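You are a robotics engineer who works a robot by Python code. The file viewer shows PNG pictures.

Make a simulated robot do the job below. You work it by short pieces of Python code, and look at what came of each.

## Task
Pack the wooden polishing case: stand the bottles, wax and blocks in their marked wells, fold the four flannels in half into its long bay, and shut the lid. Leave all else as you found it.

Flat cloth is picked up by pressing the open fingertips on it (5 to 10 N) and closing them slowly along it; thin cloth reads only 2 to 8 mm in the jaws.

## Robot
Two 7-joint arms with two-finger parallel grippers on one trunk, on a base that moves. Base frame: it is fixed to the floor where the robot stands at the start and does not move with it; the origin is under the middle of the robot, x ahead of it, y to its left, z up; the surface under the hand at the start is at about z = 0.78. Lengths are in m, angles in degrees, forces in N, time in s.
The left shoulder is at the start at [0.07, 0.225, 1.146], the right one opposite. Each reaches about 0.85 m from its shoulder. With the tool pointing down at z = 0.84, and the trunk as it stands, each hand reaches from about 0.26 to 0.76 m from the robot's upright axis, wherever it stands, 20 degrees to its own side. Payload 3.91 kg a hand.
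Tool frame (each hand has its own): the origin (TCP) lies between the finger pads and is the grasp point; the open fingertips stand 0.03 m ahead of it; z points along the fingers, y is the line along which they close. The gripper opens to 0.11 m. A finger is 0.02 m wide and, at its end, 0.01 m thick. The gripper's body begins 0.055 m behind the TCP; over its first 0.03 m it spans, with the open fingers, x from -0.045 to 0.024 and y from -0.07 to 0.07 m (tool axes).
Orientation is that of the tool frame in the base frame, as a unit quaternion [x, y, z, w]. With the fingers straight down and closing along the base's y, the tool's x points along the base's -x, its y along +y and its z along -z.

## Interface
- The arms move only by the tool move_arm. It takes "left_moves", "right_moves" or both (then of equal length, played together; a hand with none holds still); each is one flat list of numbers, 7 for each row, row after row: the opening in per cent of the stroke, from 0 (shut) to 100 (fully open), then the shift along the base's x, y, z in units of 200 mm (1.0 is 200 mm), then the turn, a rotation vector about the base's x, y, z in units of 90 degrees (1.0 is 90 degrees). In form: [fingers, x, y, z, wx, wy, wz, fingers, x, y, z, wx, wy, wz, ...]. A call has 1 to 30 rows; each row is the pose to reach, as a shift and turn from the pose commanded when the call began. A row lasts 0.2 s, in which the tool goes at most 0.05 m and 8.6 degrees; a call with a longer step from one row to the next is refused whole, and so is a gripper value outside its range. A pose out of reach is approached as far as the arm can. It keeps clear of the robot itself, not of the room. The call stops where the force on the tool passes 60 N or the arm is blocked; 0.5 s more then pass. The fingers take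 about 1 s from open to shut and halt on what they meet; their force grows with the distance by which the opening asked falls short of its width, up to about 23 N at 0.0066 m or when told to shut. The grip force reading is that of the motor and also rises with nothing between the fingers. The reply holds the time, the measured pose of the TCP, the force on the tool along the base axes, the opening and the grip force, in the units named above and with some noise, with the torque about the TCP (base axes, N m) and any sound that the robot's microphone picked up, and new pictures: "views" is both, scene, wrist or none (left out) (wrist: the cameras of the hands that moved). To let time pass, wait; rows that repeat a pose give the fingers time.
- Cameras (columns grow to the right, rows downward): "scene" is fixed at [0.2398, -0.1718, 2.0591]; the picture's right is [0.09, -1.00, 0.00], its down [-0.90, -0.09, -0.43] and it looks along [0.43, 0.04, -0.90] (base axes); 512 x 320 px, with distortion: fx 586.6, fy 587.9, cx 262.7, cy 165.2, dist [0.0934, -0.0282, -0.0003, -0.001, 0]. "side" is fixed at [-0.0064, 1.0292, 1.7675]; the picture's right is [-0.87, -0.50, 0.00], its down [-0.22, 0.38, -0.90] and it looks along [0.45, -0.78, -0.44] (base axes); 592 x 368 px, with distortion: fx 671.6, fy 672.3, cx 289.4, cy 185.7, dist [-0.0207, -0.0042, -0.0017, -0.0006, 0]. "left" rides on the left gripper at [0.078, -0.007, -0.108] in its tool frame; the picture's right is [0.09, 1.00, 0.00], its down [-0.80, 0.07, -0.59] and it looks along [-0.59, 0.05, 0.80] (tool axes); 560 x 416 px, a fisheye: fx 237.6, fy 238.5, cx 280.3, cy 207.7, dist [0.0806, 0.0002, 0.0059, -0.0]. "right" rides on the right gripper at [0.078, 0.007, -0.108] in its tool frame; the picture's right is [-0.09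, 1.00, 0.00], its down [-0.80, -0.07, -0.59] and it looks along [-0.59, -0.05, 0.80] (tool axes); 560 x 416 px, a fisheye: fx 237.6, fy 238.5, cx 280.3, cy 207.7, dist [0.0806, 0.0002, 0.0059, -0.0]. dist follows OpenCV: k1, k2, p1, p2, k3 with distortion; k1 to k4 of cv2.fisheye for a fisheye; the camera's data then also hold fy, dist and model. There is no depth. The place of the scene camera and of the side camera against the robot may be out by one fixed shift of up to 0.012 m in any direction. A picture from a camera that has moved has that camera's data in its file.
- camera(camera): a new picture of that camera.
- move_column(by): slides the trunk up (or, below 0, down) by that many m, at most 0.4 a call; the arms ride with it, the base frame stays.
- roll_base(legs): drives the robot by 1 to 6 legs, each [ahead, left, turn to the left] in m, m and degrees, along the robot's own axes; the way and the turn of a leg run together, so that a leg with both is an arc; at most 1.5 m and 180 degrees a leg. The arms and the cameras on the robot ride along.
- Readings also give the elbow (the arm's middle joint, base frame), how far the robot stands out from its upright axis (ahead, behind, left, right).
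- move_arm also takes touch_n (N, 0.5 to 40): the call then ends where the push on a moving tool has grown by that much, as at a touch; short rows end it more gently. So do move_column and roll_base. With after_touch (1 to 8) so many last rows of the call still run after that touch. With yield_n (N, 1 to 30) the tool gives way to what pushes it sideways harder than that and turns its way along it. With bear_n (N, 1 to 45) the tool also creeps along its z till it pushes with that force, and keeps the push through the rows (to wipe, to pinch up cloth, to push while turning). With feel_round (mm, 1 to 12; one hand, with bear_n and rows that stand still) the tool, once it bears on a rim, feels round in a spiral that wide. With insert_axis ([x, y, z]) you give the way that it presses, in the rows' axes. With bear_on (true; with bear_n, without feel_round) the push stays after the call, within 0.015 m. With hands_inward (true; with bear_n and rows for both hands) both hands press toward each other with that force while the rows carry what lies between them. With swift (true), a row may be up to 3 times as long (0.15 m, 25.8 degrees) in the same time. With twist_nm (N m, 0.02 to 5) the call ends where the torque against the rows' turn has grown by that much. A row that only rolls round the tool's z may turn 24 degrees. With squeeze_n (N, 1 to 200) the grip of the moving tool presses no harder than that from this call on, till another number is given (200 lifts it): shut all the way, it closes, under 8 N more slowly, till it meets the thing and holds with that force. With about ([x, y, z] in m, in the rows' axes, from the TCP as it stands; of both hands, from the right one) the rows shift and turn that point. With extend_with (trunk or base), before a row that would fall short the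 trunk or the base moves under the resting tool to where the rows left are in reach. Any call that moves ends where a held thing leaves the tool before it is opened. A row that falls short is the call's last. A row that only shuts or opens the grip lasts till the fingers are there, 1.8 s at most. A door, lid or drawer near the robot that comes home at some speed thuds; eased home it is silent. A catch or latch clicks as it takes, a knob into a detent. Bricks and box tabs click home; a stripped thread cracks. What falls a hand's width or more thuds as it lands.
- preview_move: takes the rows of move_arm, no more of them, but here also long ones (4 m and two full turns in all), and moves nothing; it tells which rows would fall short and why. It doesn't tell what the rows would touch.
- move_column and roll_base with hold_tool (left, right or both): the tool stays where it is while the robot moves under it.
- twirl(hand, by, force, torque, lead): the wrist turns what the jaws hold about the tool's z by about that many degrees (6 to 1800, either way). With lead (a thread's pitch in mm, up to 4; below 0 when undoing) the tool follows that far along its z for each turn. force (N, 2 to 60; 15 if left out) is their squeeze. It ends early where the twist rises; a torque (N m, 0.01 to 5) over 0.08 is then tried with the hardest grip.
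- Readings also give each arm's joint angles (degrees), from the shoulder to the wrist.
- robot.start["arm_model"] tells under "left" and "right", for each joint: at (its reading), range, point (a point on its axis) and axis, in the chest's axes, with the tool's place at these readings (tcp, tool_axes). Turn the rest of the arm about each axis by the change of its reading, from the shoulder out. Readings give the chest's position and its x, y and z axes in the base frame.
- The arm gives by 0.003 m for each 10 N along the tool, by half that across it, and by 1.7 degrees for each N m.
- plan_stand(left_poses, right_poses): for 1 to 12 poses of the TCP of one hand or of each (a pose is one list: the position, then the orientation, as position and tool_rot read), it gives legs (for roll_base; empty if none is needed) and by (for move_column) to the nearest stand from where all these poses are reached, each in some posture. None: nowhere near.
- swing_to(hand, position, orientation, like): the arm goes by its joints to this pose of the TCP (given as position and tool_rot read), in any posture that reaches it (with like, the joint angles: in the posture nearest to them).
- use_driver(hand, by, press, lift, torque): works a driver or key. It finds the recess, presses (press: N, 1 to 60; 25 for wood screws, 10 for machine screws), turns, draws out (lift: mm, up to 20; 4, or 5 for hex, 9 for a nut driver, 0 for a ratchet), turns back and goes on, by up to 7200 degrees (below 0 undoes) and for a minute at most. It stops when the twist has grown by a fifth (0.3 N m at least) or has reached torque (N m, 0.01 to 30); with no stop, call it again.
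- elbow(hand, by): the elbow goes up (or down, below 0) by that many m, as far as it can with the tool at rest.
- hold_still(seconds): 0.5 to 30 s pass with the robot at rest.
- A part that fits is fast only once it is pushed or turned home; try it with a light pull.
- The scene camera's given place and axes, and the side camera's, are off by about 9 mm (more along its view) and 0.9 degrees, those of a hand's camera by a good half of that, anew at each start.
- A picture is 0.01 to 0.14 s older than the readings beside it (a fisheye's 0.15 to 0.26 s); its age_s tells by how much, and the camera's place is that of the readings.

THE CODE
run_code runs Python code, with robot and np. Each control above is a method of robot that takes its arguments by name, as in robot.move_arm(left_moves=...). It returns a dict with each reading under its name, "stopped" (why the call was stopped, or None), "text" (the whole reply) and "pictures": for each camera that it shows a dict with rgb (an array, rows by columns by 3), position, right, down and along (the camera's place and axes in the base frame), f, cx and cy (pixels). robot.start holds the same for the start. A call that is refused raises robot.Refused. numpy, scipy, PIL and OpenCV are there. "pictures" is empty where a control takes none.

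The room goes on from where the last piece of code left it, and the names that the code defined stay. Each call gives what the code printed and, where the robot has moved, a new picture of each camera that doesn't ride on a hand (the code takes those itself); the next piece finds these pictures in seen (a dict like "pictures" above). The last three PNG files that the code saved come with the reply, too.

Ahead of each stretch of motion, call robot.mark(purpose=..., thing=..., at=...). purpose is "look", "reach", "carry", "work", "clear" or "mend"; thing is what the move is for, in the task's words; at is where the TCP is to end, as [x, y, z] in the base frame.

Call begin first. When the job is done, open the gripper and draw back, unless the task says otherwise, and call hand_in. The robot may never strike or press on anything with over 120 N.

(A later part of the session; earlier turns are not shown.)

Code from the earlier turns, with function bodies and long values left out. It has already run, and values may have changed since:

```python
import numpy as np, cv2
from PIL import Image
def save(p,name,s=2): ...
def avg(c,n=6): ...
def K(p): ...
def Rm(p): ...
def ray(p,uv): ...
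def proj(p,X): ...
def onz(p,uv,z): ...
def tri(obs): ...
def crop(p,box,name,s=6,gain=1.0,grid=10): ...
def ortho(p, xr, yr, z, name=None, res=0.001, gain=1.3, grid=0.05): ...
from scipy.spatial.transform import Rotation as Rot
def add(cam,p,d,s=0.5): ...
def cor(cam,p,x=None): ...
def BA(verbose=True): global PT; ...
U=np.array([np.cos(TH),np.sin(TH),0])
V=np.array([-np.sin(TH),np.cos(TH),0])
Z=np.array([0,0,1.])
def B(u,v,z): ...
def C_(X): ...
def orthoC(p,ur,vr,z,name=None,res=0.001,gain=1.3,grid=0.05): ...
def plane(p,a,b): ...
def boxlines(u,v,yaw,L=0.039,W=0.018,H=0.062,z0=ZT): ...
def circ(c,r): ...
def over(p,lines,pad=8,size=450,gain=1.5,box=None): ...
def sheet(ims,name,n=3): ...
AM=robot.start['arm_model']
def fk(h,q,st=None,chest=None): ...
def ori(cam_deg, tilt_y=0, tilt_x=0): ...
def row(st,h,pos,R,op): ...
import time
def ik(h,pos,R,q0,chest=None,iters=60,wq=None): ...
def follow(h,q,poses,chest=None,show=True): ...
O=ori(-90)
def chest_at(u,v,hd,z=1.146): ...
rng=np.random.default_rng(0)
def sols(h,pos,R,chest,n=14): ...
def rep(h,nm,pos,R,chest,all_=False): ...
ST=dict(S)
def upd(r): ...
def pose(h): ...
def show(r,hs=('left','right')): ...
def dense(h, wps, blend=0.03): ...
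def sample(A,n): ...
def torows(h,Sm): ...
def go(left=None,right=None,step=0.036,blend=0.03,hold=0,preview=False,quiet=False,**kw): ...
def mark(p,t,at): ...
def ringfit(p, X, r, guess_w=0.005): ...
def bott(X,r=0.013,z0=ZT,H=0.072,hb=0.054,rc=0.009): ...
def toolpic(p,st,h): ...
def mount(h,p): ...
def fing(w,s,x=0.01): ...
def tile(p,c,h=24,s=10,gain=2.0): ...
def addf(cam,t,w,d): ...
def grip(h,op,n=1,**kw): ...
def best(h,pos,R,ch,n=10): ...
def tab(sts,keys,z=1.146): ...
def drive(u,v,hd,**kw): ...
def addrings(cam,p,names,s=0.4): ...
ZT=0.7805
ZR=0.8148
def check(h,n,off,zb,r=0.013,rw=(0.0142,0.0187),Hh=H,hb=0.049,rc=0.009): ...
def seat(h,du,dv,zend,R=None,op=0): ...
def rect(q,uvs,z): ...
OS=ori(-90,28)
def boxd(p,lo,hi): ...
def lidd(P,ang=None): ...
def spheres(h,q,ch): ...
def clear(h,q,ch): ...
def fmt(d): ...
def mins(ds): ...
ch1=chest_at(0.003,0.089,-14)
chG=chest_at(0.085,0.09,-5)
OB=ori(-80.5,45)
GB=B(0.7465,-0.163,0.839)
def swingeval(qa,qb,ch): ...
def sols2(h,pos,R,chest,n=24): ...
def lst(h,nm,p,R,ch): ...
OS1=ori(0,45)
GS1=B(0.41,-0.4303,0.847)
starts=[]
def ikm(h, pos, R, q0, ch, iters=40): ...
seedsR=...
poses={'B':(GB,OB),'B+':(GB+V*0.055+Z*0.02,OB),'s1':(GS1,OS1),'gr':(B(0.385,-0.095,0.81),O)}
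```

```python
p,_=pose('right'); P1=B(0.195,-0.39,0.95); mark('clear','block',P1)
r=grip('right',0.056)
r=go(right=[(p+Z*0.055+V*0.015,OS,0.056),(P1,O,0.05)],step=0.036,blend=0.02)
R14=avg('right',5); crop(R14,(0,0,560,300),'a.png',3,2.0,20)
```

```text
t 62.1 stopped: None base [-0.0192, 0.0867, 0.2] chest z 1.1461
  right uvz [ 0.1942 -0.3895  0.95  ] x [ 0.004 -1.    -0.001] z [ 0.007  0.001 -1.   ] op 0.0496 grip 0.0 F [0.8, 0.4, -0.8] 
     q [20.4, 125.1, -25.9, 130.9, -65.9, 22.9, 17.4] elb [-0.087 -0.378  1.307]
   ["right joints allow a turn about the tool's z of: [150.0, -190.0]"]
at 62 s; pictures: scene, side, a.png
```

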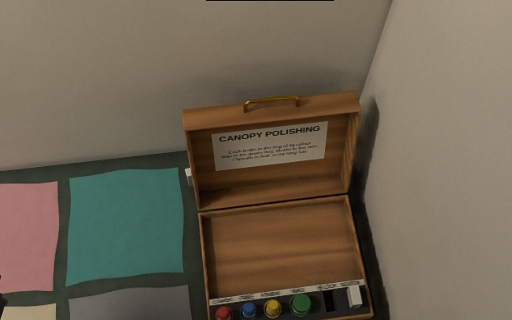

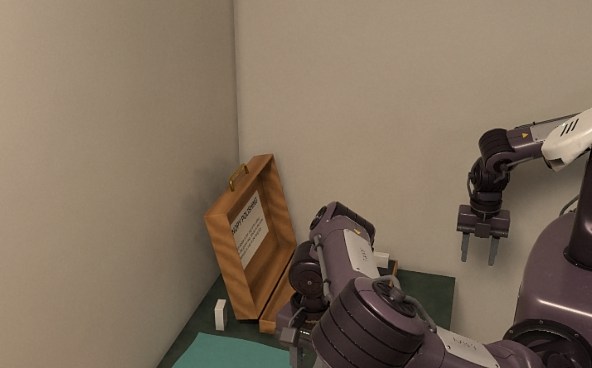

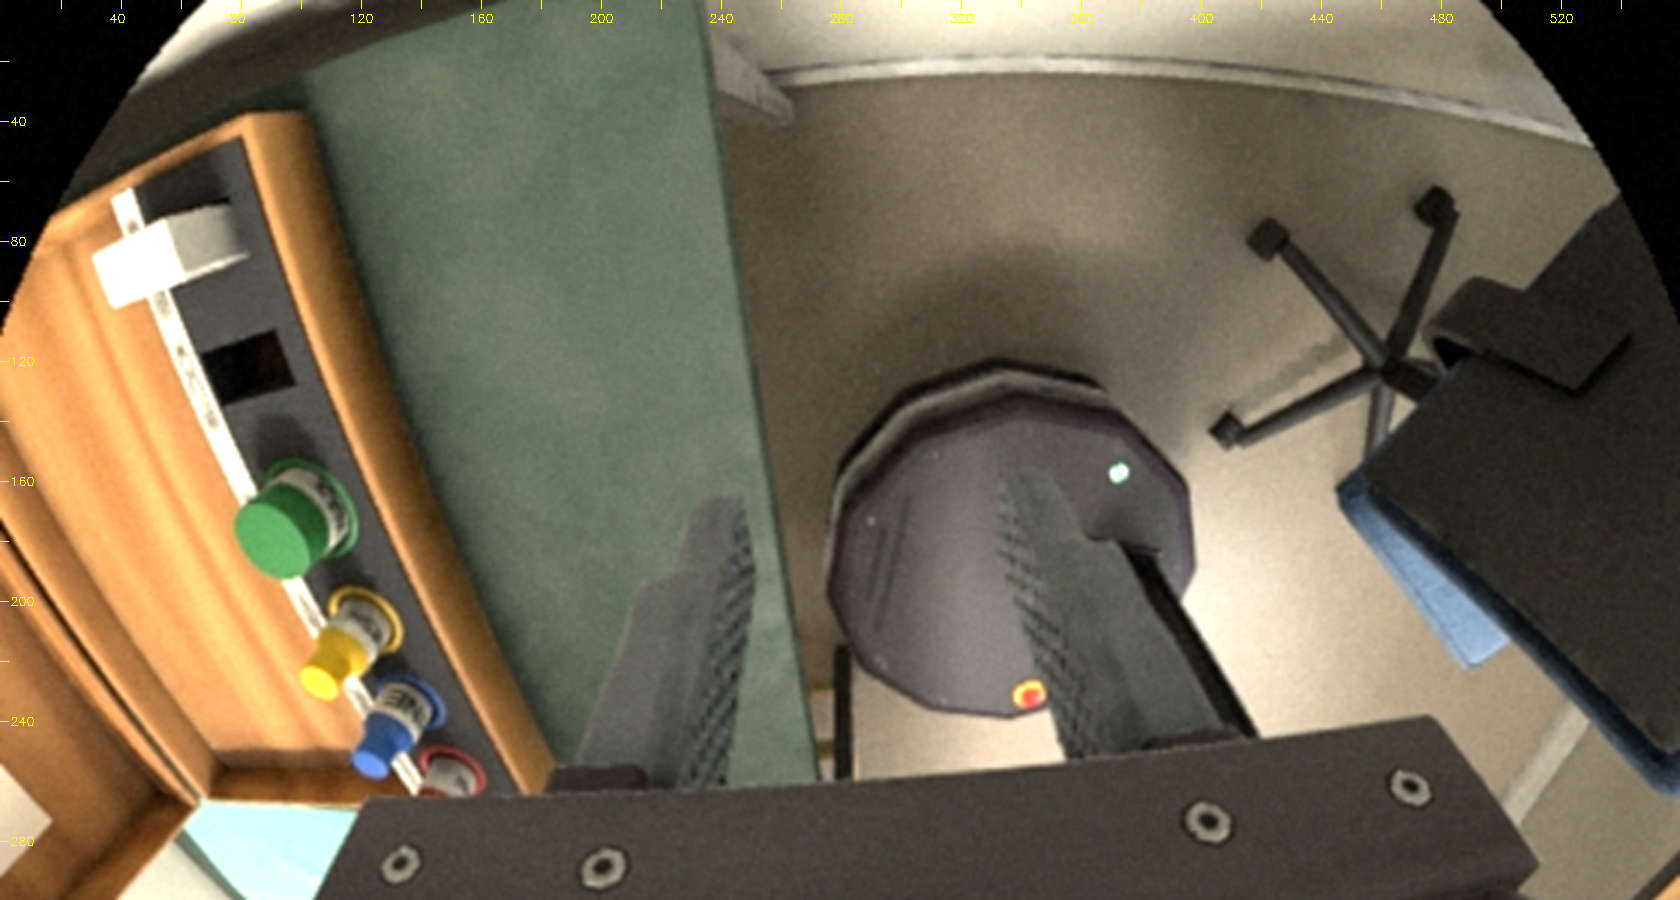

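```python
qr=cor('right',R14)
crop(R14,(255,190,310,265),'a.png',14,2.2,5)
print('right leg',C_(onz(qr,[(264,40),(262,33)],0)).round(3))
print('dark leg foot',C_(onz(qr,[(277.5,215),(283,215.5)],0)).round(3))
print('base edge',C_(onz(qr,[(276,192),(280,168),(282,222),(398,188),(334,238),(334,130)],0.2)).round(3))
print('base foot',C_(onz(qr,[(279,158),(333,119),(299,130)],0.03)).round(3))
```

```text
right leg [[ 0.254 -0.504  0.   ]
 [ 0.259 -0.532  0.   ]]
dark leg foot [[0.289 0.368 0.   ]
 [0.258 0.374 0.   ]]
base edge [[ 0.264  0.085  0.2  ]
 [ 0.236 -0.026  0.2  ]
 [ 0.254  0.253  0.2  ]
 [-0.279  0.11   0.2  ]
 [ 0.004  0.383  0.2  ]
 [ 0.023 -0.167  0.2  ]]
base foot [[ 0.245  0.008  0.03 ]
 [-0.007 -0.159  0.03 ]
 [ 0.144 -0.119  0.03 ]]
at 62 s; pictures: a.png
```

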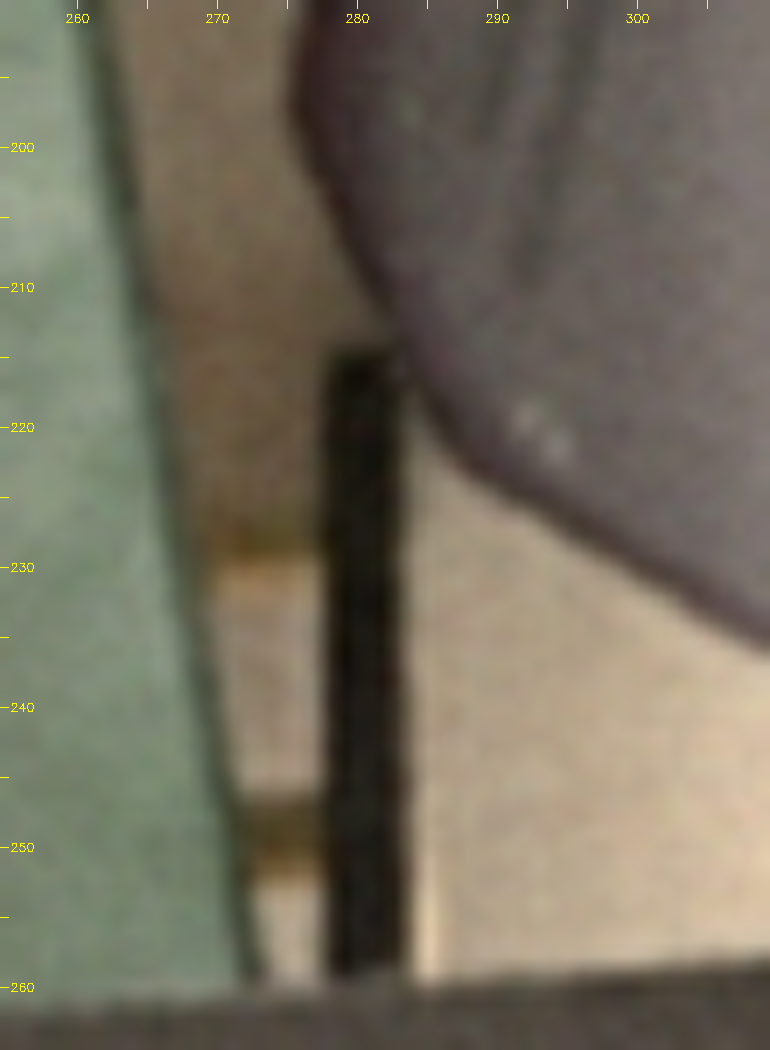

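```python
def follow2(h,q,poses,ch,show=True):
    t,R,_,_=fk(h,q,chest=ch); R=Rot.from_matrix(R); out=[]
    for nm,p,R2 in poses:
        rv=(R2*R.inv()).as_rotvec(); n=int(max(np.linalg.norm(p-t)/0.05,np.linalg.norm(rv)/0.2))+1; mm=99; cl=[]
        for i in range(1,n+1):
            q,e,m=ikm(h,t+(p-t)*i/n,Rot.from_rotvec(rv*i/n)*R,q,ch); mm=min(mm,m)
            if show: cl.append(clear(h,q,ch))
        t,R=p,R2; out.append((nm,mm))
        if show: print('  ',nm,'m%.0f'%mm,q.round(0),fmt(mins(cl)))
    return q,out
def Bpath(tilt=45):
    OB=ori(-80.5,tilt); OS1=ori(0,tilt)
    return [('B+',GB+V*0.05+Z*0.03,OB),('B',GB,OB),('up',GB+Z*0.015,OB),('out',GB+V*0.075+Z*0.04,ori(-75,tilt)),('mid',B(0.58,-0.12,0.93),ori(-45,tilt)),('s1^',GS1+Z*0.07,OS1),('s1',GS1,OS1),('s1^',GS1+Z*0.07,OS1),('gr^',B(0.385,-0.095,0.9),O),('gr',B(0.385,-0.095,0.81),O)]
t0=time.time()
for z in(1.22,1.27,1.32):
  for st in[(0.13,0.10,5),(0.13,0.10,12),(0.16,0.08,5),(0.16,0.08,14),(0.10,0.12,14)]:
    ch=chest_at(*st,z); q,e,m=ikm('right',B(0.6,-0.1,0.95),ori(-70,35),[110,20,-120,90,-70,10,50],ch)
    q,out=follow2('right',q,Bpath(),ch,False); print(z,st,'%.0f'%m,' '.join('%s:%.0f'%o for o in out))
print(time.time()-t0)
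```

```text
1.22 (0.13, 0.1, 5) 7 B+:0 B:1 up:3 out:0 mid:3 s1^:0 s1:27 s1^:20 gr^:-1 gr:2
1.22 (0.13, 0.1, 12) 4 B+:1 B:2 up:2 out:2 mid:0 s1^:-1 s1:28 s1^:22 gr^:-1 gr:-1
1.22 (0.16, 0.08, 5) 7 B+:0 B:1 up:2 out:0 mid:4 s1^:-1 s1:-1 s1^:-1 gr^:-1 gr:-1
1.22 (0.16, 0.08, 14) 4 B+:1 B:1 up:3 out:0 mid:0 s1^:-1 s1:-1 s1^:-1 gr^:-1 gr:-1
1.22 (0.1, 0.12, 14) 3 B+:1 B:2 up:4 out:1 mid:0 s1^:-1 s1:28 s1^:22 gr^:-1 gr:0
1.27 (0.13, 0.1, 5) 8 B+:1 B:3 up:4 out:1 mid:3 s1^:3 s1:35 s1^:30 gr^:-1 gr:9
1.27 (0.13, 0.1, 12) 5 B+:3 B:4 up:4 out:3 mid:1 s1^:-1 s1:-1 s1^:-1 gr^:-1 gr:6
1.27 (0.16, 0.08, 5) 7 B+:1 B:2 up:2 out:2 mid:2 s1^:-1 s1:-1 s1^:-1 gr^:-1 gr:6
1.27 (0.16, 0.08, 14) 5 B+:2 B:2 up:4 out:2 mid:0 s1^:-1 s1:-1 s1^:-1 gr^:-1 gr:2
1.27 (0.1, 0.12, 14) 5 B+:3 B:4 up:6 out:4 mid:1 s1^:2 s1:26 s1^:29 gr^:0 gr:9
1.32 (0.13, 0.1, 5) 8 B+:-1 B:-1 up:-1 out:6 mid:4 s1^:4 s1:35 s1^:36 gr^:6 gr:18
1.32 (0.13, 0.1, 12) 6 B+:4 B:6 up:7 out:3 mid:2 s1^:1 s1:23 s1^:24 gr^:4 gr:14
1.32 (0.16, 0.08, 5) 7 B+:1 B:4 up:22 out:15 mid:12 s1^:-1 s1:-1 s1^:-1 gr^:-1 gr:15
1.32 (0.16, 0.08, 14) 5 B+:3 B:4 up:6 out:3 mid:0 s1^:-1 s1:-1 s1^:-1 gr^:-1 gr:11
1.32 (0.1, 0.12, 14) 7 B+:6 B:29 up:30 out:22 mid:18 s1^:16 s1:17 s1^:17 gr^:8 gr:17
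4.326325416564941
at 62 s; pictures: none, as the robot has not moved
```

```python
for z in(1.28,1.31):
  for st in[(0.10,0.12,14),(0.10,0.12,8),(0.12,0.11,8),(0.12,0.11,2),(0.08,0.13,14)]:
    ch=chest_at(*st,z); q,e,m=ikm('right',B(0.58,-0.12,0.93),ori(-45,45),[20,20,-20,90,-30,-80,-80],ch)
    q0=q.round(0); q,out=follow2('right',q,Bpath()[:-2],ch,False); print(z,st,'%.0f'%m,q0,' '.join('%s:%.0f'%o for o in out),q.round(0))
```

```text
1.28 (0.1, 0.12, 14) 20 [ -4.  57. -30. 124.   3. -95. -80.] B+:13 B:20 up:21 out:15 mid:13 s1^:10 s1:17 s1^:16 [ -50.   14.   74.  103.  -64.   -4. -144.]
1.28 (0.1, 0.12, 8) 19 [  9.  53. -42. 120.   3. -96. -82.] B+:14 B:24 up:25 out:18 mid:14 s1^:12 s1:20 s1^:19 [ -47.   19.   68.  105.  -63.   -7. -142.]
1.28 (0.12, 0.11, 8) 17 [ 11.  55. -46. 123.   2. -98. -78.] B+:12 B:19 up:20 out:14 mid:12 s1^:9 s1:18 s1^:18 [ -46.   14.   70.  107.  -66.   -8. -145.]
1.28 (0.12, 0.11, 2) 17 [ 21.  49. -56. 119.   2. -98. -81.] B+:13 B:23 up:24 out:18 mid:13 s1^:11 s1:20 s1^:19 [ -47.   22.   61.  109.  -60.   -8. -141.]
1.28 (0.08, 0.13, 14) 22 [ -4.  56. -28. 121.   8. -93. -87.] B+:16 B:25 up:27 out:19 mid:16 s1^:13 s1:18 s1^:17 [ -49.   17.   72.  100.  -63.   -5. -143.]
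1.31 (0.1, 0.12, 14) 22 [  3.  60. -44. 120.  15. -93. -83.] B+:17 B:25 up:27 out:20 mid:17 s1^:15 s1:16 s1^:17 [ -49.   13.   70.   99.  -61.   -4. -149.]
1.31 (0.1, 0.12, 8) 22 [ 11.  53. -46. 116.  -3. -93. -74.] B+:18 B:29 up:30 out:24 mid:18 s1^:17 s1:19 s1^:19 [ -46.   18.   64.  101.  -59.   -7. -147.]
1.31 (0.12, 0.11, 8) 20 [ 12.  54. -50. 119.  -3. -95. -70.] B+:15 B:25 up:27 out:20 mid:15 s1^:14 s1:32 s1^:33 [  11.  109. -105.  105.   48.    0.  -85.]
1.31 (0.12, 0.11, 2) 20 [ 22.  49. -59. 115.  -3. -95. -73.] B+:16 B:28 up:29 out:24 mid:17 s1^:16 s1:42 s1^:37 [ 10. 109. -93. 107.  38.   1. -88.]
1.31 (0.08, 0.13, 14) 24 [ -4.  53. -24. 117. -22. -91. -62.] B+:19 B:30 up:31 out:25 mid:19 s1^:18 s1:18 s1^:19 [ -46.   17.   70.   96.  -61.   -6. -148.]
at 62 s; pictures: none, as the robot has not moved
```

```python
mark('reach','block',GB)
r=upd(robot.move_column(by=0.155)); show(r,[])
r=drive(0.11,0.11,8)
R15=avg('right',4); L8=avg('left',4)
save(L8,'a.png')
def chest_now(): return (np.array(ST['chest position']),np.array(ST['chest axes']).T)
ch=chest_now(); qa=np.array(ST['right_joint angles'])
for pe,Re in[(B(0.58,-0.12,0.97),ori(-45,45)),(B(0.64,-0.07,0.95),ori(-60,45)),(B(0.70,-0.06,0.92),ori(-75,45))]:
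    q,e,m=ikm('right',pe,Re,[20,40,-40,100,-10,-90,-70],ch); ev=swingeval(qa,q,ch); print(C_(pe).round(2),'m%.0f'%m,q.round(0),'dev %.2f sink %.2f len %.2f'%ev[:3],fmt(ev[3]))
    print(robot.preview_move(right_moves=row(ST,'right',pe,Re,0.04))['text'])
```

```text
t 64.6 stopped: None base [-0.0192, 0.0867, 0.2] chest z 1.3008
leg [0.107 0.027] 22.0
t 66.6 stopped: None base [0.0846, 0.1367, 21.2] chest z 1.3008
  left uvz [0.4967 0.3504 1.1746] x [-0.128  0.992 -0.001] z [-0.009 -0.002 -1.   ] op 0.043 grip 0.1 F [0.3, -2.1, -0.5] 
     q [141.0, 43.1, -123.2, 119.5, -76.8, 33.1, 69.6] elb [0.282 0.553 1.473]
  right uvz [ 0.4691 -0.266   1.1044] x [ 0.368 -0.93  -0.   ] z [ 0.004  0.002 -1.   ] op 0.0496 grip 0.1 F [-0.7, -0.9, 0.4] 
     q [20.2, 125.1, -25.8, 130.8, -65.8, 22.9, 17.4] elb [ 0.202 -0.358  1.463]
base uv [0.115 0.112 0.   ]
[ 0.58 -0.12  0.97] m15 [   9.   52.  -40.  124.   -3. -100.  -79.] dev 0.09 sink 0.00 len 1.42 wall 0.095 far 0.150 lid 0.039 items 0.143 table 0.165
right hand would fall short: row 1 (row 1: joint 1, 2 at its end (1 is at the shoulder); short by 0.03 m and 6.0 degrees; another posture of the arm reaches the last pose; with extend_with the robot looks for a place from which the rows are in reach)
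[ 0.64 -0.07  0.95] m5 [  28.   35.  -51.  102.   -0. -110.  -73.] dev 0.14 sink 0.00 len 1.43 wall 0.095 far 0.080 lid -0.008 items 0.167 table 0.145
right hand would fall short: row 1 (row 1: joint 1, 2 at its end (1 is at the shoulder); short by 0.087 m and 14.0 degrees; another posture of the arm reaches the last pose; with extend_with the robot looks for a place from which the rows are in reach)
[ 0.7  -0.06  0.92] m6 [  37.   22.  -53.   76.    5. -109.  -70.] dev 0.18 sink 0.00 len 1.52 wall 0.095 far 0.017 lid -0.015 items 0.165 table 0.115
right hand would fall short: row 1 (row 1: joint 1, 2 at its end (1 is at the shoulder); short by 0.136 m and 17.0 degrees; another posture of the arm reaches the last pose; with extend_with the robot looks for a place from which the rows are in reach)
at 67 s; pictures: scene, side, a.png
```

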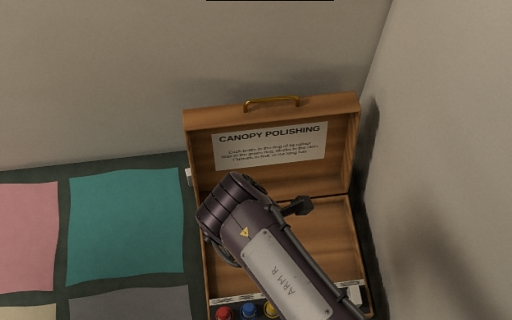

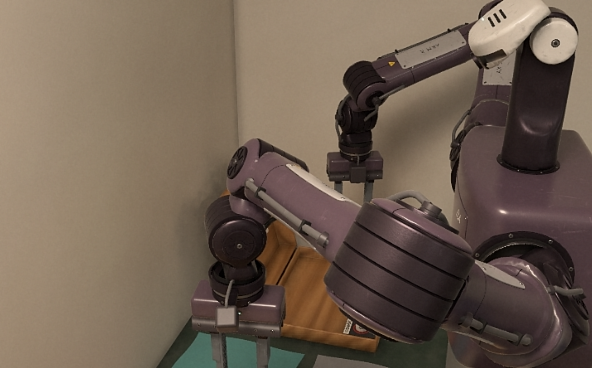

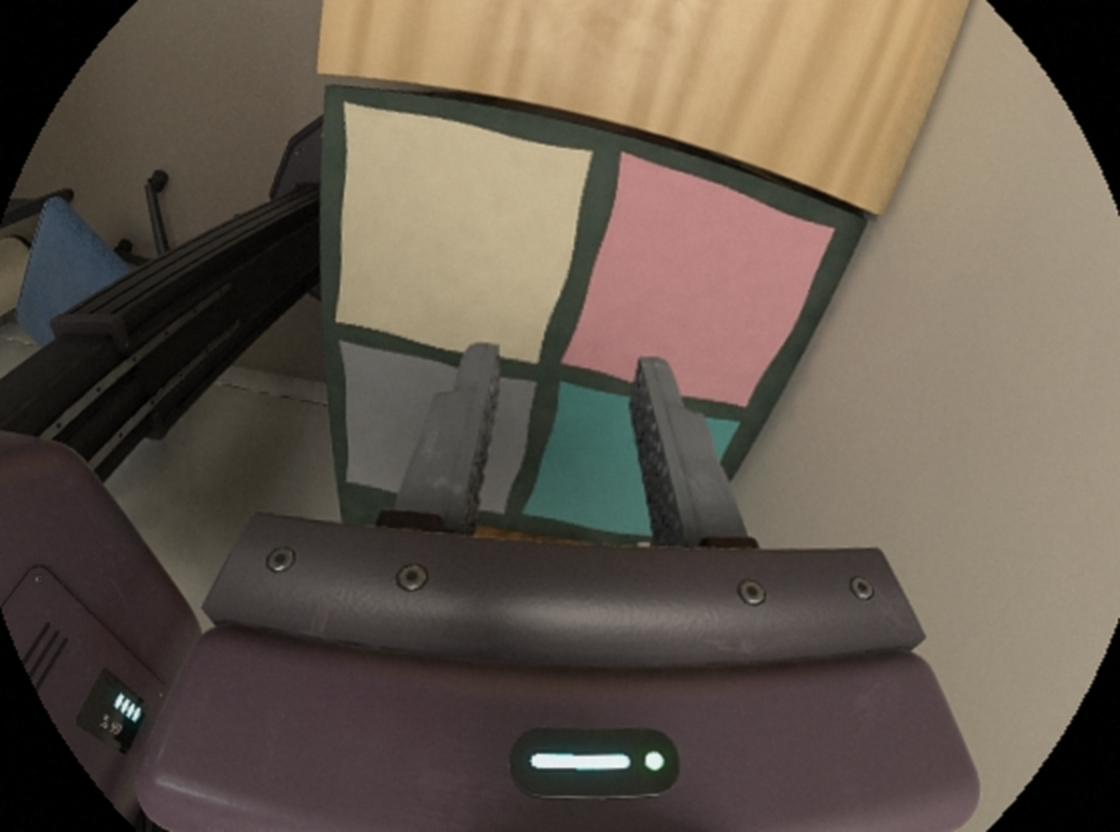

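```python
pe,Re=B(0.56,-0.10,0.96),ori(-45,45)
q,e,m=ikm('right',pe,Re,[20,40,-40,100,-10,-90,-70],ch); ev=swingeval(qa,q,ch); print('m%.0f'%m,q.round(0),'dev %.2f sink %.2f len %.2f'%ev[:3],fmt(ev[3]))
if m>8 and ev[3]['lid']>0.04:
    r=upd(robot.swing_to(hand='right',position=[float(x) for x in pe],orientation=[float(x) for x in Re.as_quat()],like=[float(x) for x in q])); show(r,['right'])
    R16=avg('right',4); save(R16,'a.png')
    rows=[]
    for nm,p,R in [('pre',GB+V*0.085+Z*0.05-U*0.02,ori(-70,45))]+Bpath()[:-2]: rows+=row(ST,'right',p,R,0.04)
    print(robot.preview_move(right_moves=rows)['text'])
```

```text
m12 [  13.   52.  -48.  125.   -4. -103.  -73.] dev 0.09 sink 0.00 len 1.39 wall 0.095 far 0.164 lid 0.051 items 0.135 table 0.155
t 69.9 stopped: None base [0.0847, 0.1367, 21.2] chest z 1.3013
  right uvz [ 0.5596 -0.1     0.9601] x [ 0.501 -0.5    0.707] z [ 0.502 -0.497 -0.708] op 0.0496 grip 0.0 F [0.8, -2.1, -1.2] 
     q [11.2, 51.7, -46.3, 126.0, -7.2, -102.9, -70.6] elb [ 0.29  -0.323  1.111]
every row is in reach
at 70 s; pictures: scene, side, a.png
```

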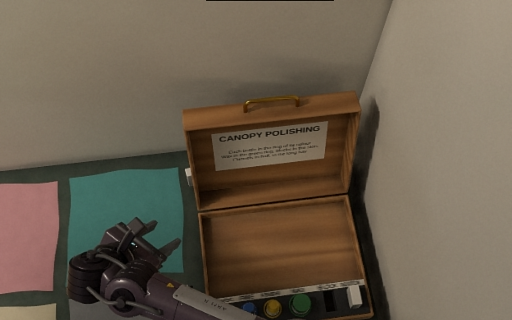

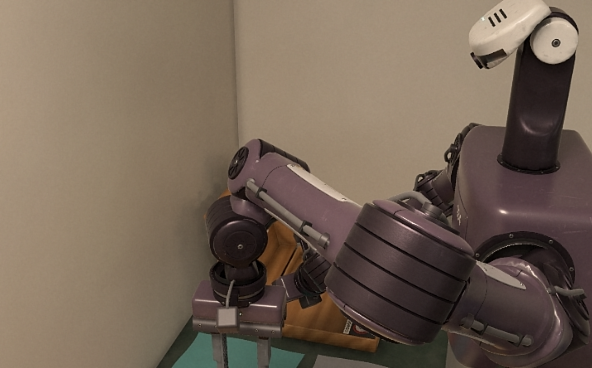

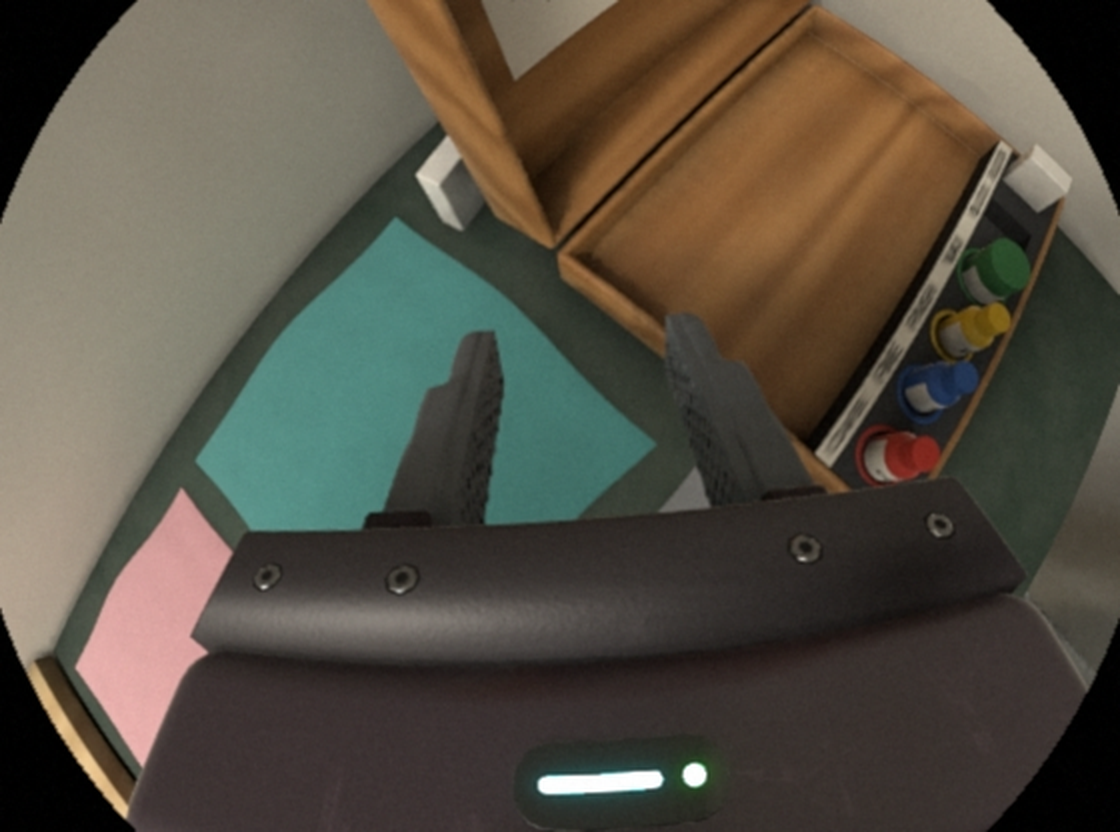

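```python
qr=cor('right',R16)
LB=boxlines(0.7485,-0.1775,-80.5,0.04,0.02,0.058,ZT)
lidl=[np.array([B(0.656,-0.1765,0.8155),PT['lRL'],PT['lBL'],B(0.707,-0.1765,0.803),B(0.656,-0.1765,0.8155)]),np.array([B(0.83,-0.3,ZT),B(0.83,-0.15,ZT),B(0.83,0,ZT)])]
lid2=[np.array([l[0]+(l[1]-l[0])*s for s in np.linspace(0,1,8)]) for L in lidl for l in zip(L[:-1],L[1:])]
im=cv2.resize(np.clip(R16['rgb']*1.4,0,255).astype(np.uint8),None,fx=4,fy=4,interpolation=cv2.INTER_CUBIC)
for l in LB+lid2: cv2.polylines(im,[np.round((proj(qr,l)+0.5)*4*16).astype(np.int32)],False,(255,0,255),1,cv2.LINE_AA,4)
Image.fromarray(im[0:700,500:1400]).save('b.png')
zB=OB.apply([0,0,1]); PRE=GB-zB*0.06
mark('reach','block',GB)
r=go(right=[(B(0.70,-0.075,0.91),ori(-72,45),0.038),(PRE,OB,0.038)],step=0.03,blend=0.02)
R17=avg('right',5); qr=cor('right',R17); save(R17,'a.png')
c=proj(qr,[B(0.7485,-0.1775,0.82)])[0]
sheet([over(qr,LB,size=700,gain=1.4),tile(R17,c,50,7,1.4)],'c.png',2)
```

```text
t 72.1 stopped: None base [0.0847, 0.1367, 21.2] chest z 1.3013
  right uvz [ 0.7403 -0.1207  0.8814] x [ 0.121 -0.698  0.706] z [ 0.111 -0.698 -0.708] op 0.0386 grip 0.1 F [-1.4, -0.4, -0.6] 
     q [39.3, 20.3, -46.2, 60.5, -4.5, -100.0, -63.3] elb [ 0.412 -0.17   1.089]
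   ["right joints allow a turn about the tool's z of: [40.0, -180.0]"]
at 72 s; pictures: scene, side, a.png, _t.png, c.png
```

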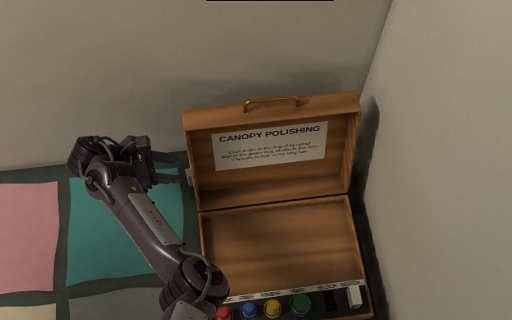

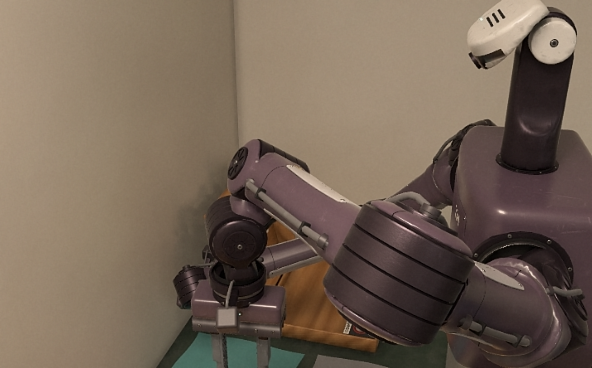

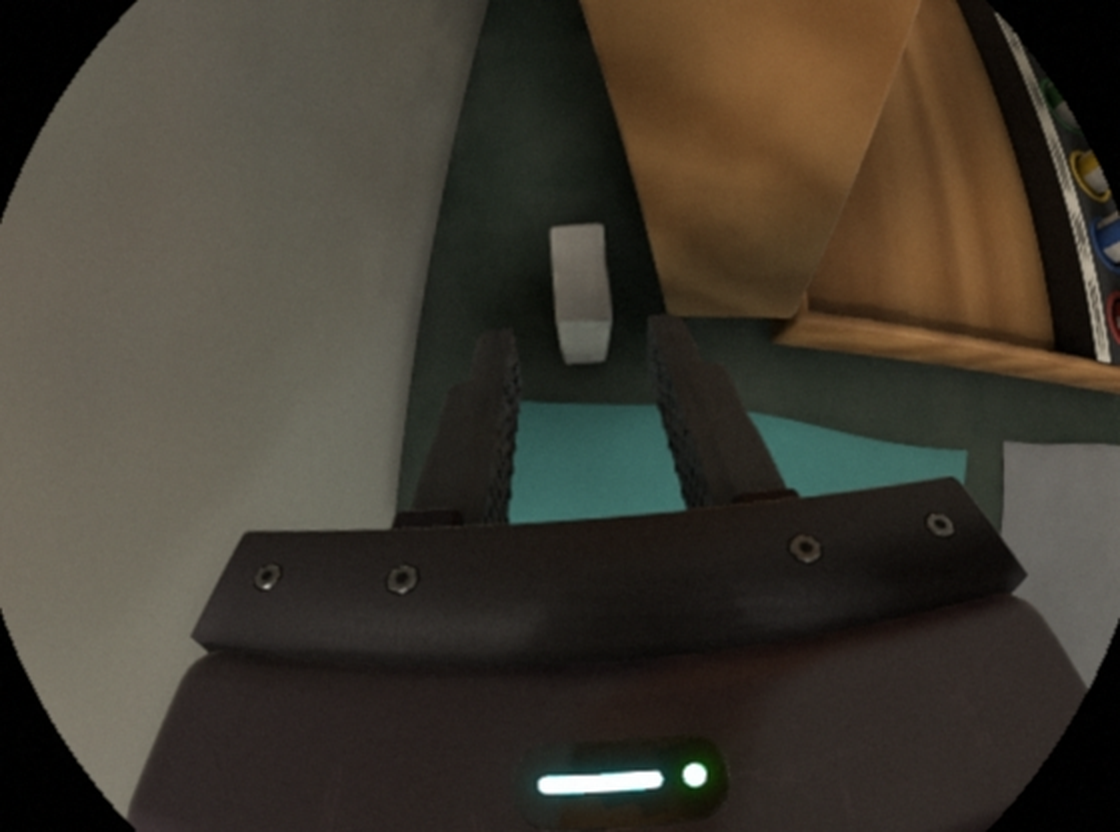

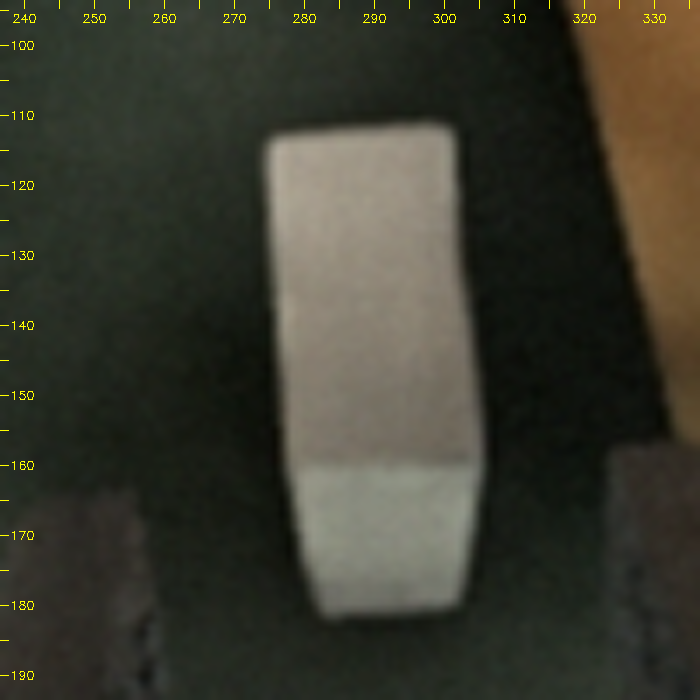

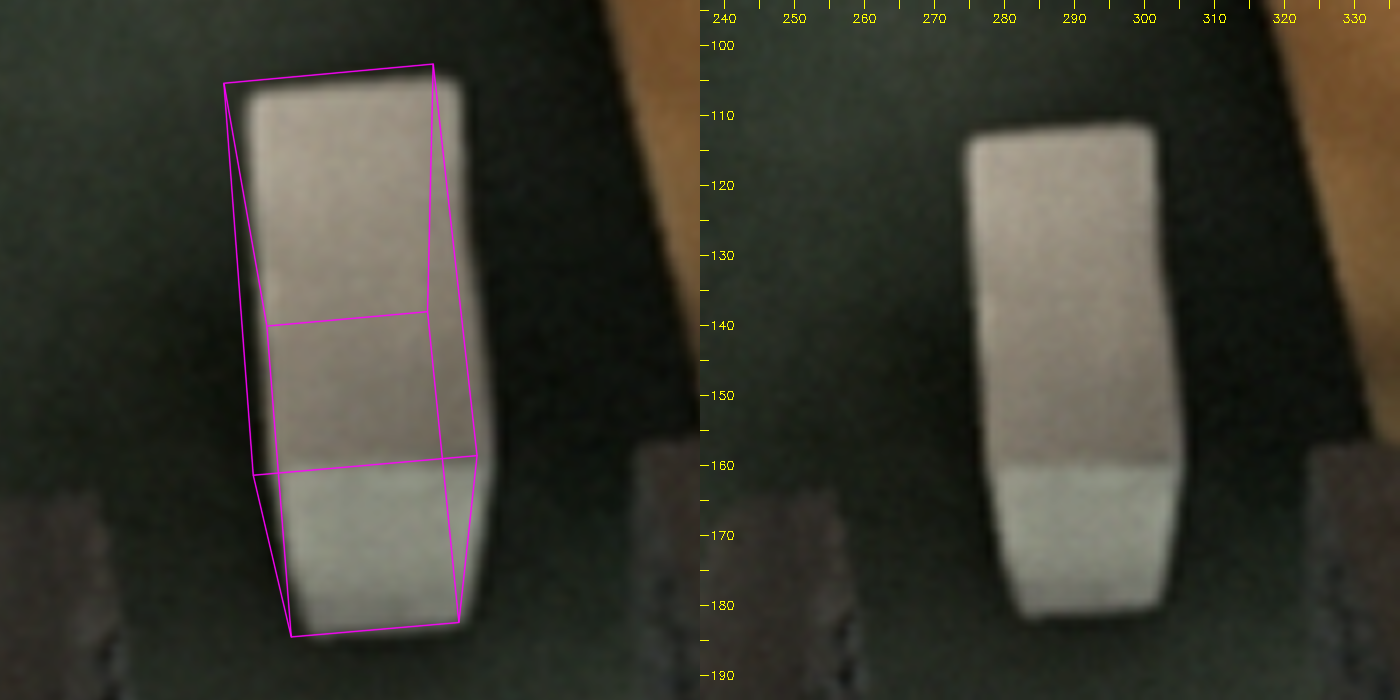

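```python
c=rect(qr,[(274.2,112.6),(277.6,160.6),(305.9,159.2),(301.8,110.8)],0.8385)
print(C_(onz(qr,[(334.5,158.3),(397,158.5)],0.803)).round(4),C_(onz(qr,[(402,146)],0.8155)).round(4))
OB=ori(-81.3,45); e=U*np.cos(np.radians(-81.3))+V*np.sin(np.radians(-81.3))
GB=B(c[0],c[1],0.8395)-e*0.0195; zB=OB.apply([0,0,1]); print(C_(GB))
r=go(right=[(GB-zB*0.04,OB,0.032),(GB,OB,0.032)],step=0.014,blend=0.006)
R18=avg('right',3); save(R18,'a.png')
```

```text
centre [ 0.7465 -0.1773  0.8385] L 0.0390 W 0.0205 yaw -81.5 / -262.4
[[ 0.7081 -0.1751  0.803 ]
 [ 0.6505 -0.1812  0.803 ]] [[ 0.6509 -0.1881  0.8155]]
[ 0.74353326 -0.15802378  0.8395    ]
t 73.6 stopped: None base [0.0847, 0.1367, 21.2] chest z 1.3013
  right uvz [ 0.7436 -0.1586  0.8386] x [ 0.105 -0.696  0.711] z [ 0.112 -0.702 -0.703] op 0.0333 grip 0.1 F [0.1, 0.8, -0.1] 
     q [38.8, 21.1, -47.4, 53.0, -4.1, -91.4, -61.8] elb [ 0.41  -0.174  1.088]
   ["right joints allow a turn about the tool's z of: [320.0, -180.0]"]
at 74 s; pictures: scene, side, a.png
```

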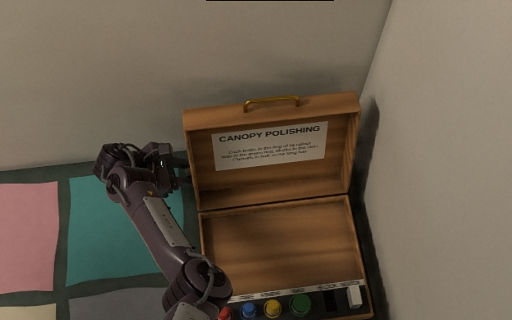

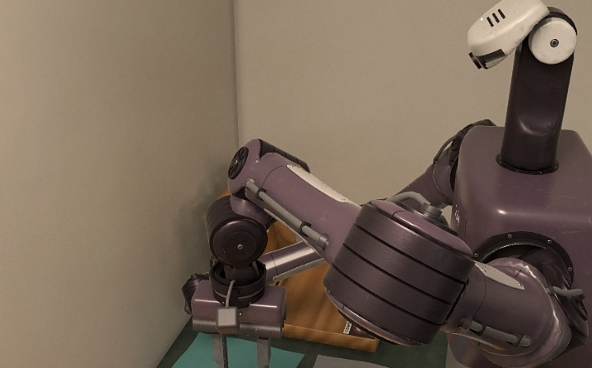

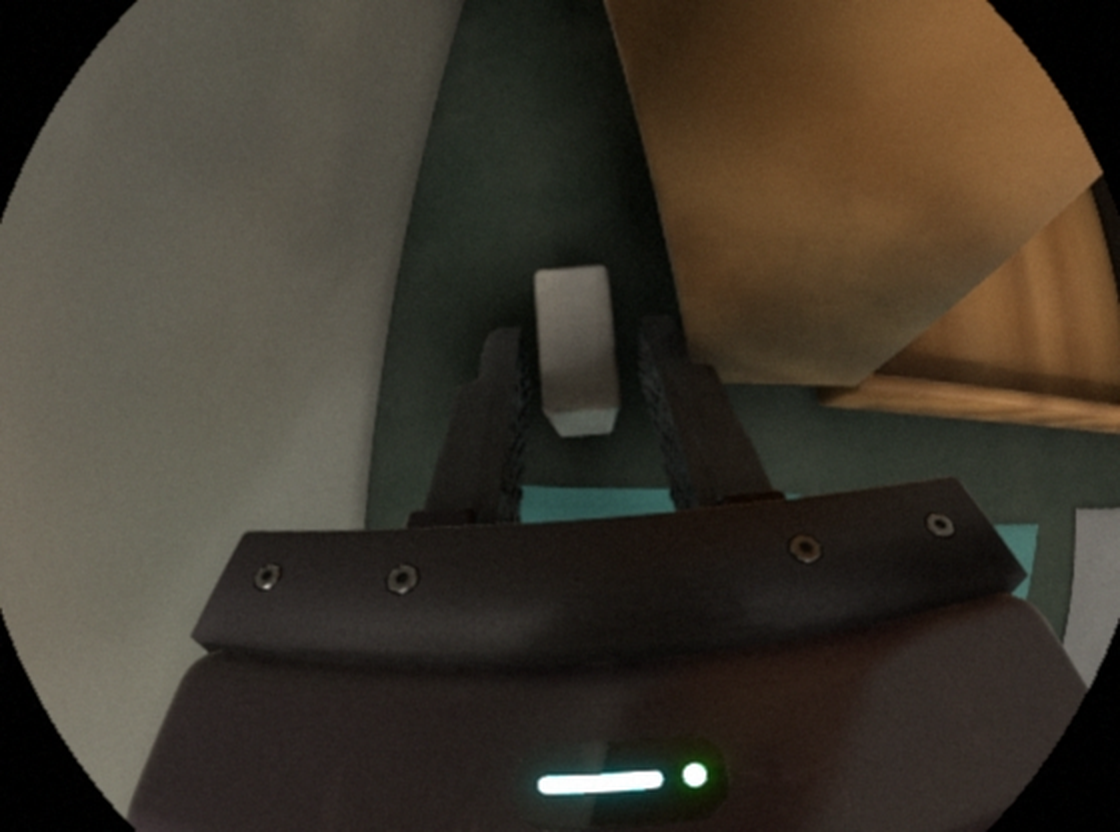

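```python
r=grip('right',0,squeeze_n=14); print(r['right_opening'],r['right_grasp_force'])
R19=avg('right',4); t,R=pose('right'); POSE19=(t,R); zb=t[2]-ZT
OS1=ori(0,45); W=B(0.4255-0.0195,-0.4303,0.8465); mark('carry','block',W)
if 0.017<r['right_opening']<0.023:
    r=go(right=[(t-zB*0.055,OB,0),(B(0.695,-0.075,0.915),ori(-72,45),0),(B(0.58,-0.13,0.94),ori(-45,45),0),(B(0.45,-0.38,0.94),ori(-6,45),0),(W+Z*0.08,OS1,0),(W+Z*0.036,OS1,0)],step=0.036,blend=0.02)
    R20=avg('right',5); qr=cor('right',R20)
    orthoC(qr,(0.37,0.48),(-0.52,-0.36),ZR,'a.png',0.0002,2.2,0.01)
    sheet([tile(R19,(290,175),60,6,2.2),tile(R20,(290,175),60,6,1.6)],'c.png',2)
```

```text
0.0195 13.2
t 80.7 stopped: None base [0.0847, 0.1367, 21.2] chest z 1.3011
  right uvz [ 0.4057 -0.4305  0.8828] x [ 0.708 -0.001  0.706] z [ 0.706  0.004 -0.708] op 0.0195 grip 13.5 F [0.5, -1.7, -0.5] 
     q [-53.0, 18.5, 57.4, 101.6, -49.8, -1.7, -146.7] elb [ 0.009 -0.242  1.125]
   ["right joints allow a turn about the tool's z of: [330.0, -30.0]"]
at 81 s; pictures: scene, side, a.png, _t.png, c.png
```

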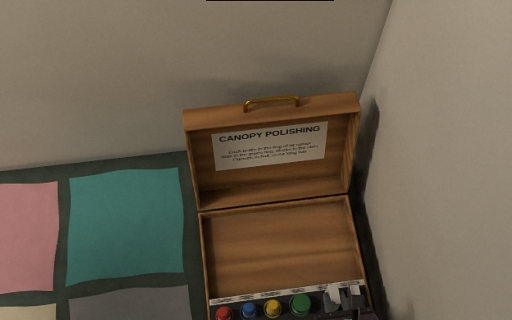

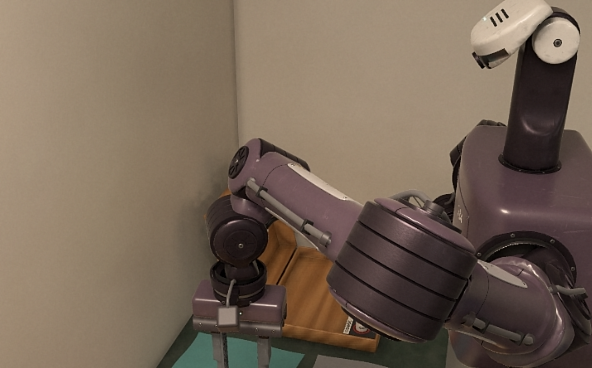

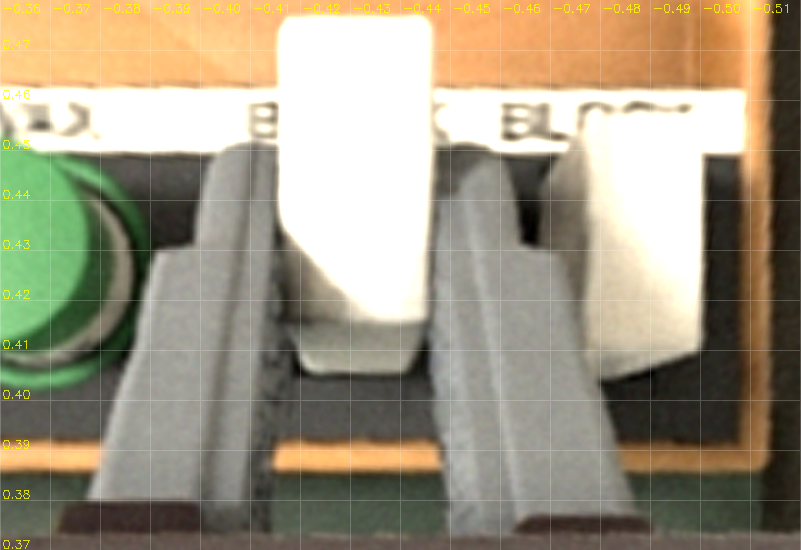

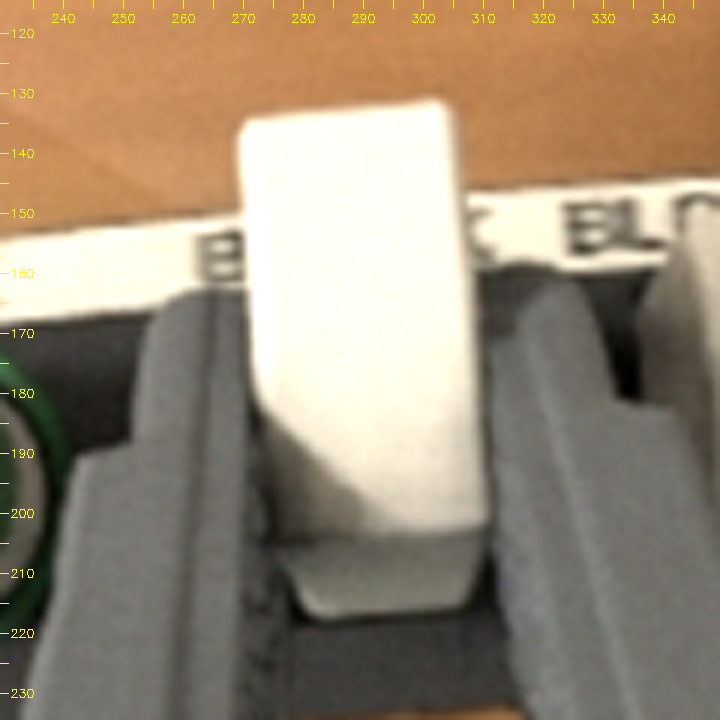

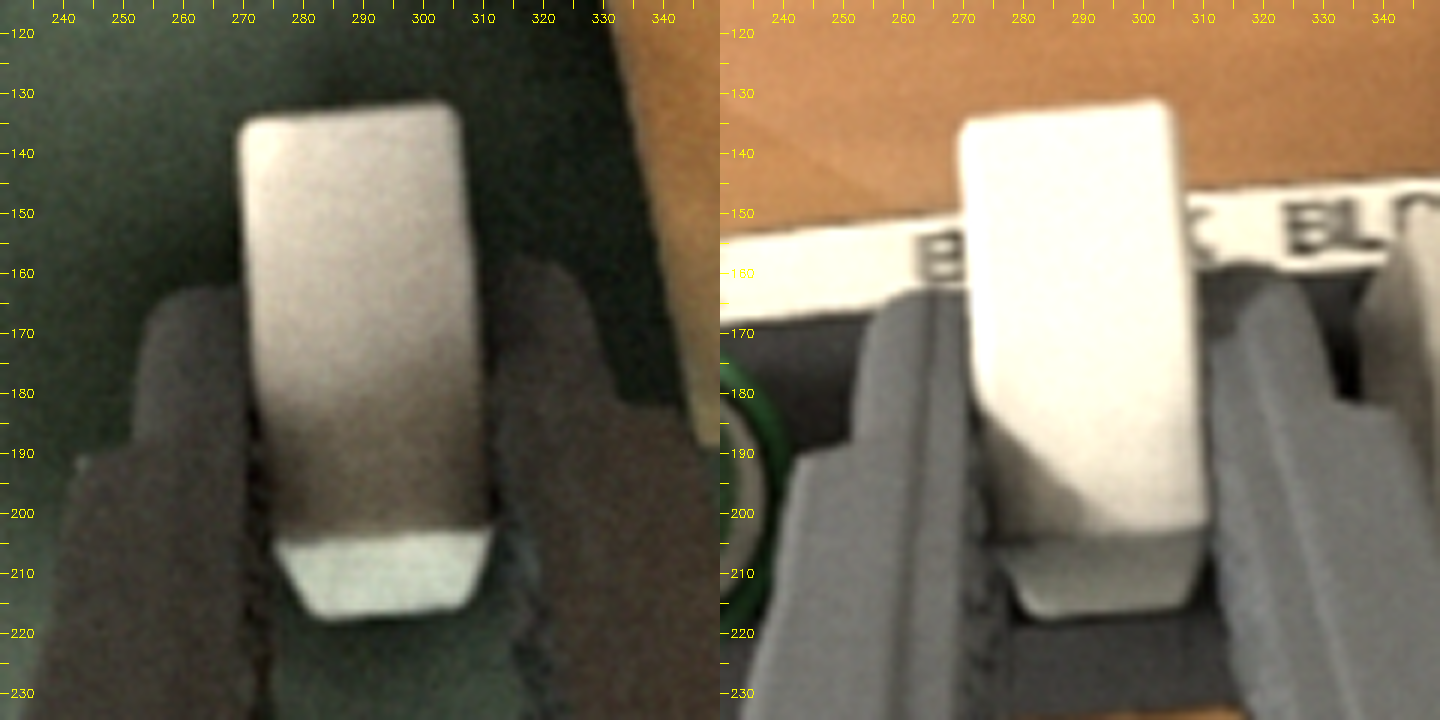

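```python
t,R=pose('right'); z0=t[2]-zb
c=rect(qr,[(269.0,134.2),(274.3,205),(311.6,202.4),(305.6,131.0)],z0+0.058)
print('bottom near edge',C_(onz(qr,[(280.6,217.9),(307.8,215.7)],z0)).round(4),z0)
R20=avg('right',12); qr=cor('right',R20)
orthoC(qr,(0.38,0.43),(-0.46,-0.40),ZR,'a.png',0.00007,3.2,0.005)
orthoC(qr,(0.37,0.48),(-0.53,-0.33),ZR,'b.png',0.00015,1.3,0.01)
X,r_,k=ringfit(qr,PT['wg'],0.0221); print(C_(X),r_,k)
```

```text
centre [ 0.4246 -0.4315  0.882 ] L 0.0389 W 0.0193 yaw -0.4 / -180.5
bottom near edge [[ 0.4044 -0.4211  0.824 ]
 [ 0.4044 -0.4414  0.824 ]] 0.824
[ 0.42796724 -0.36667062  0.81483621] 0.02407289927009576 11
at 81 s; pictures: a.png, b.png
```

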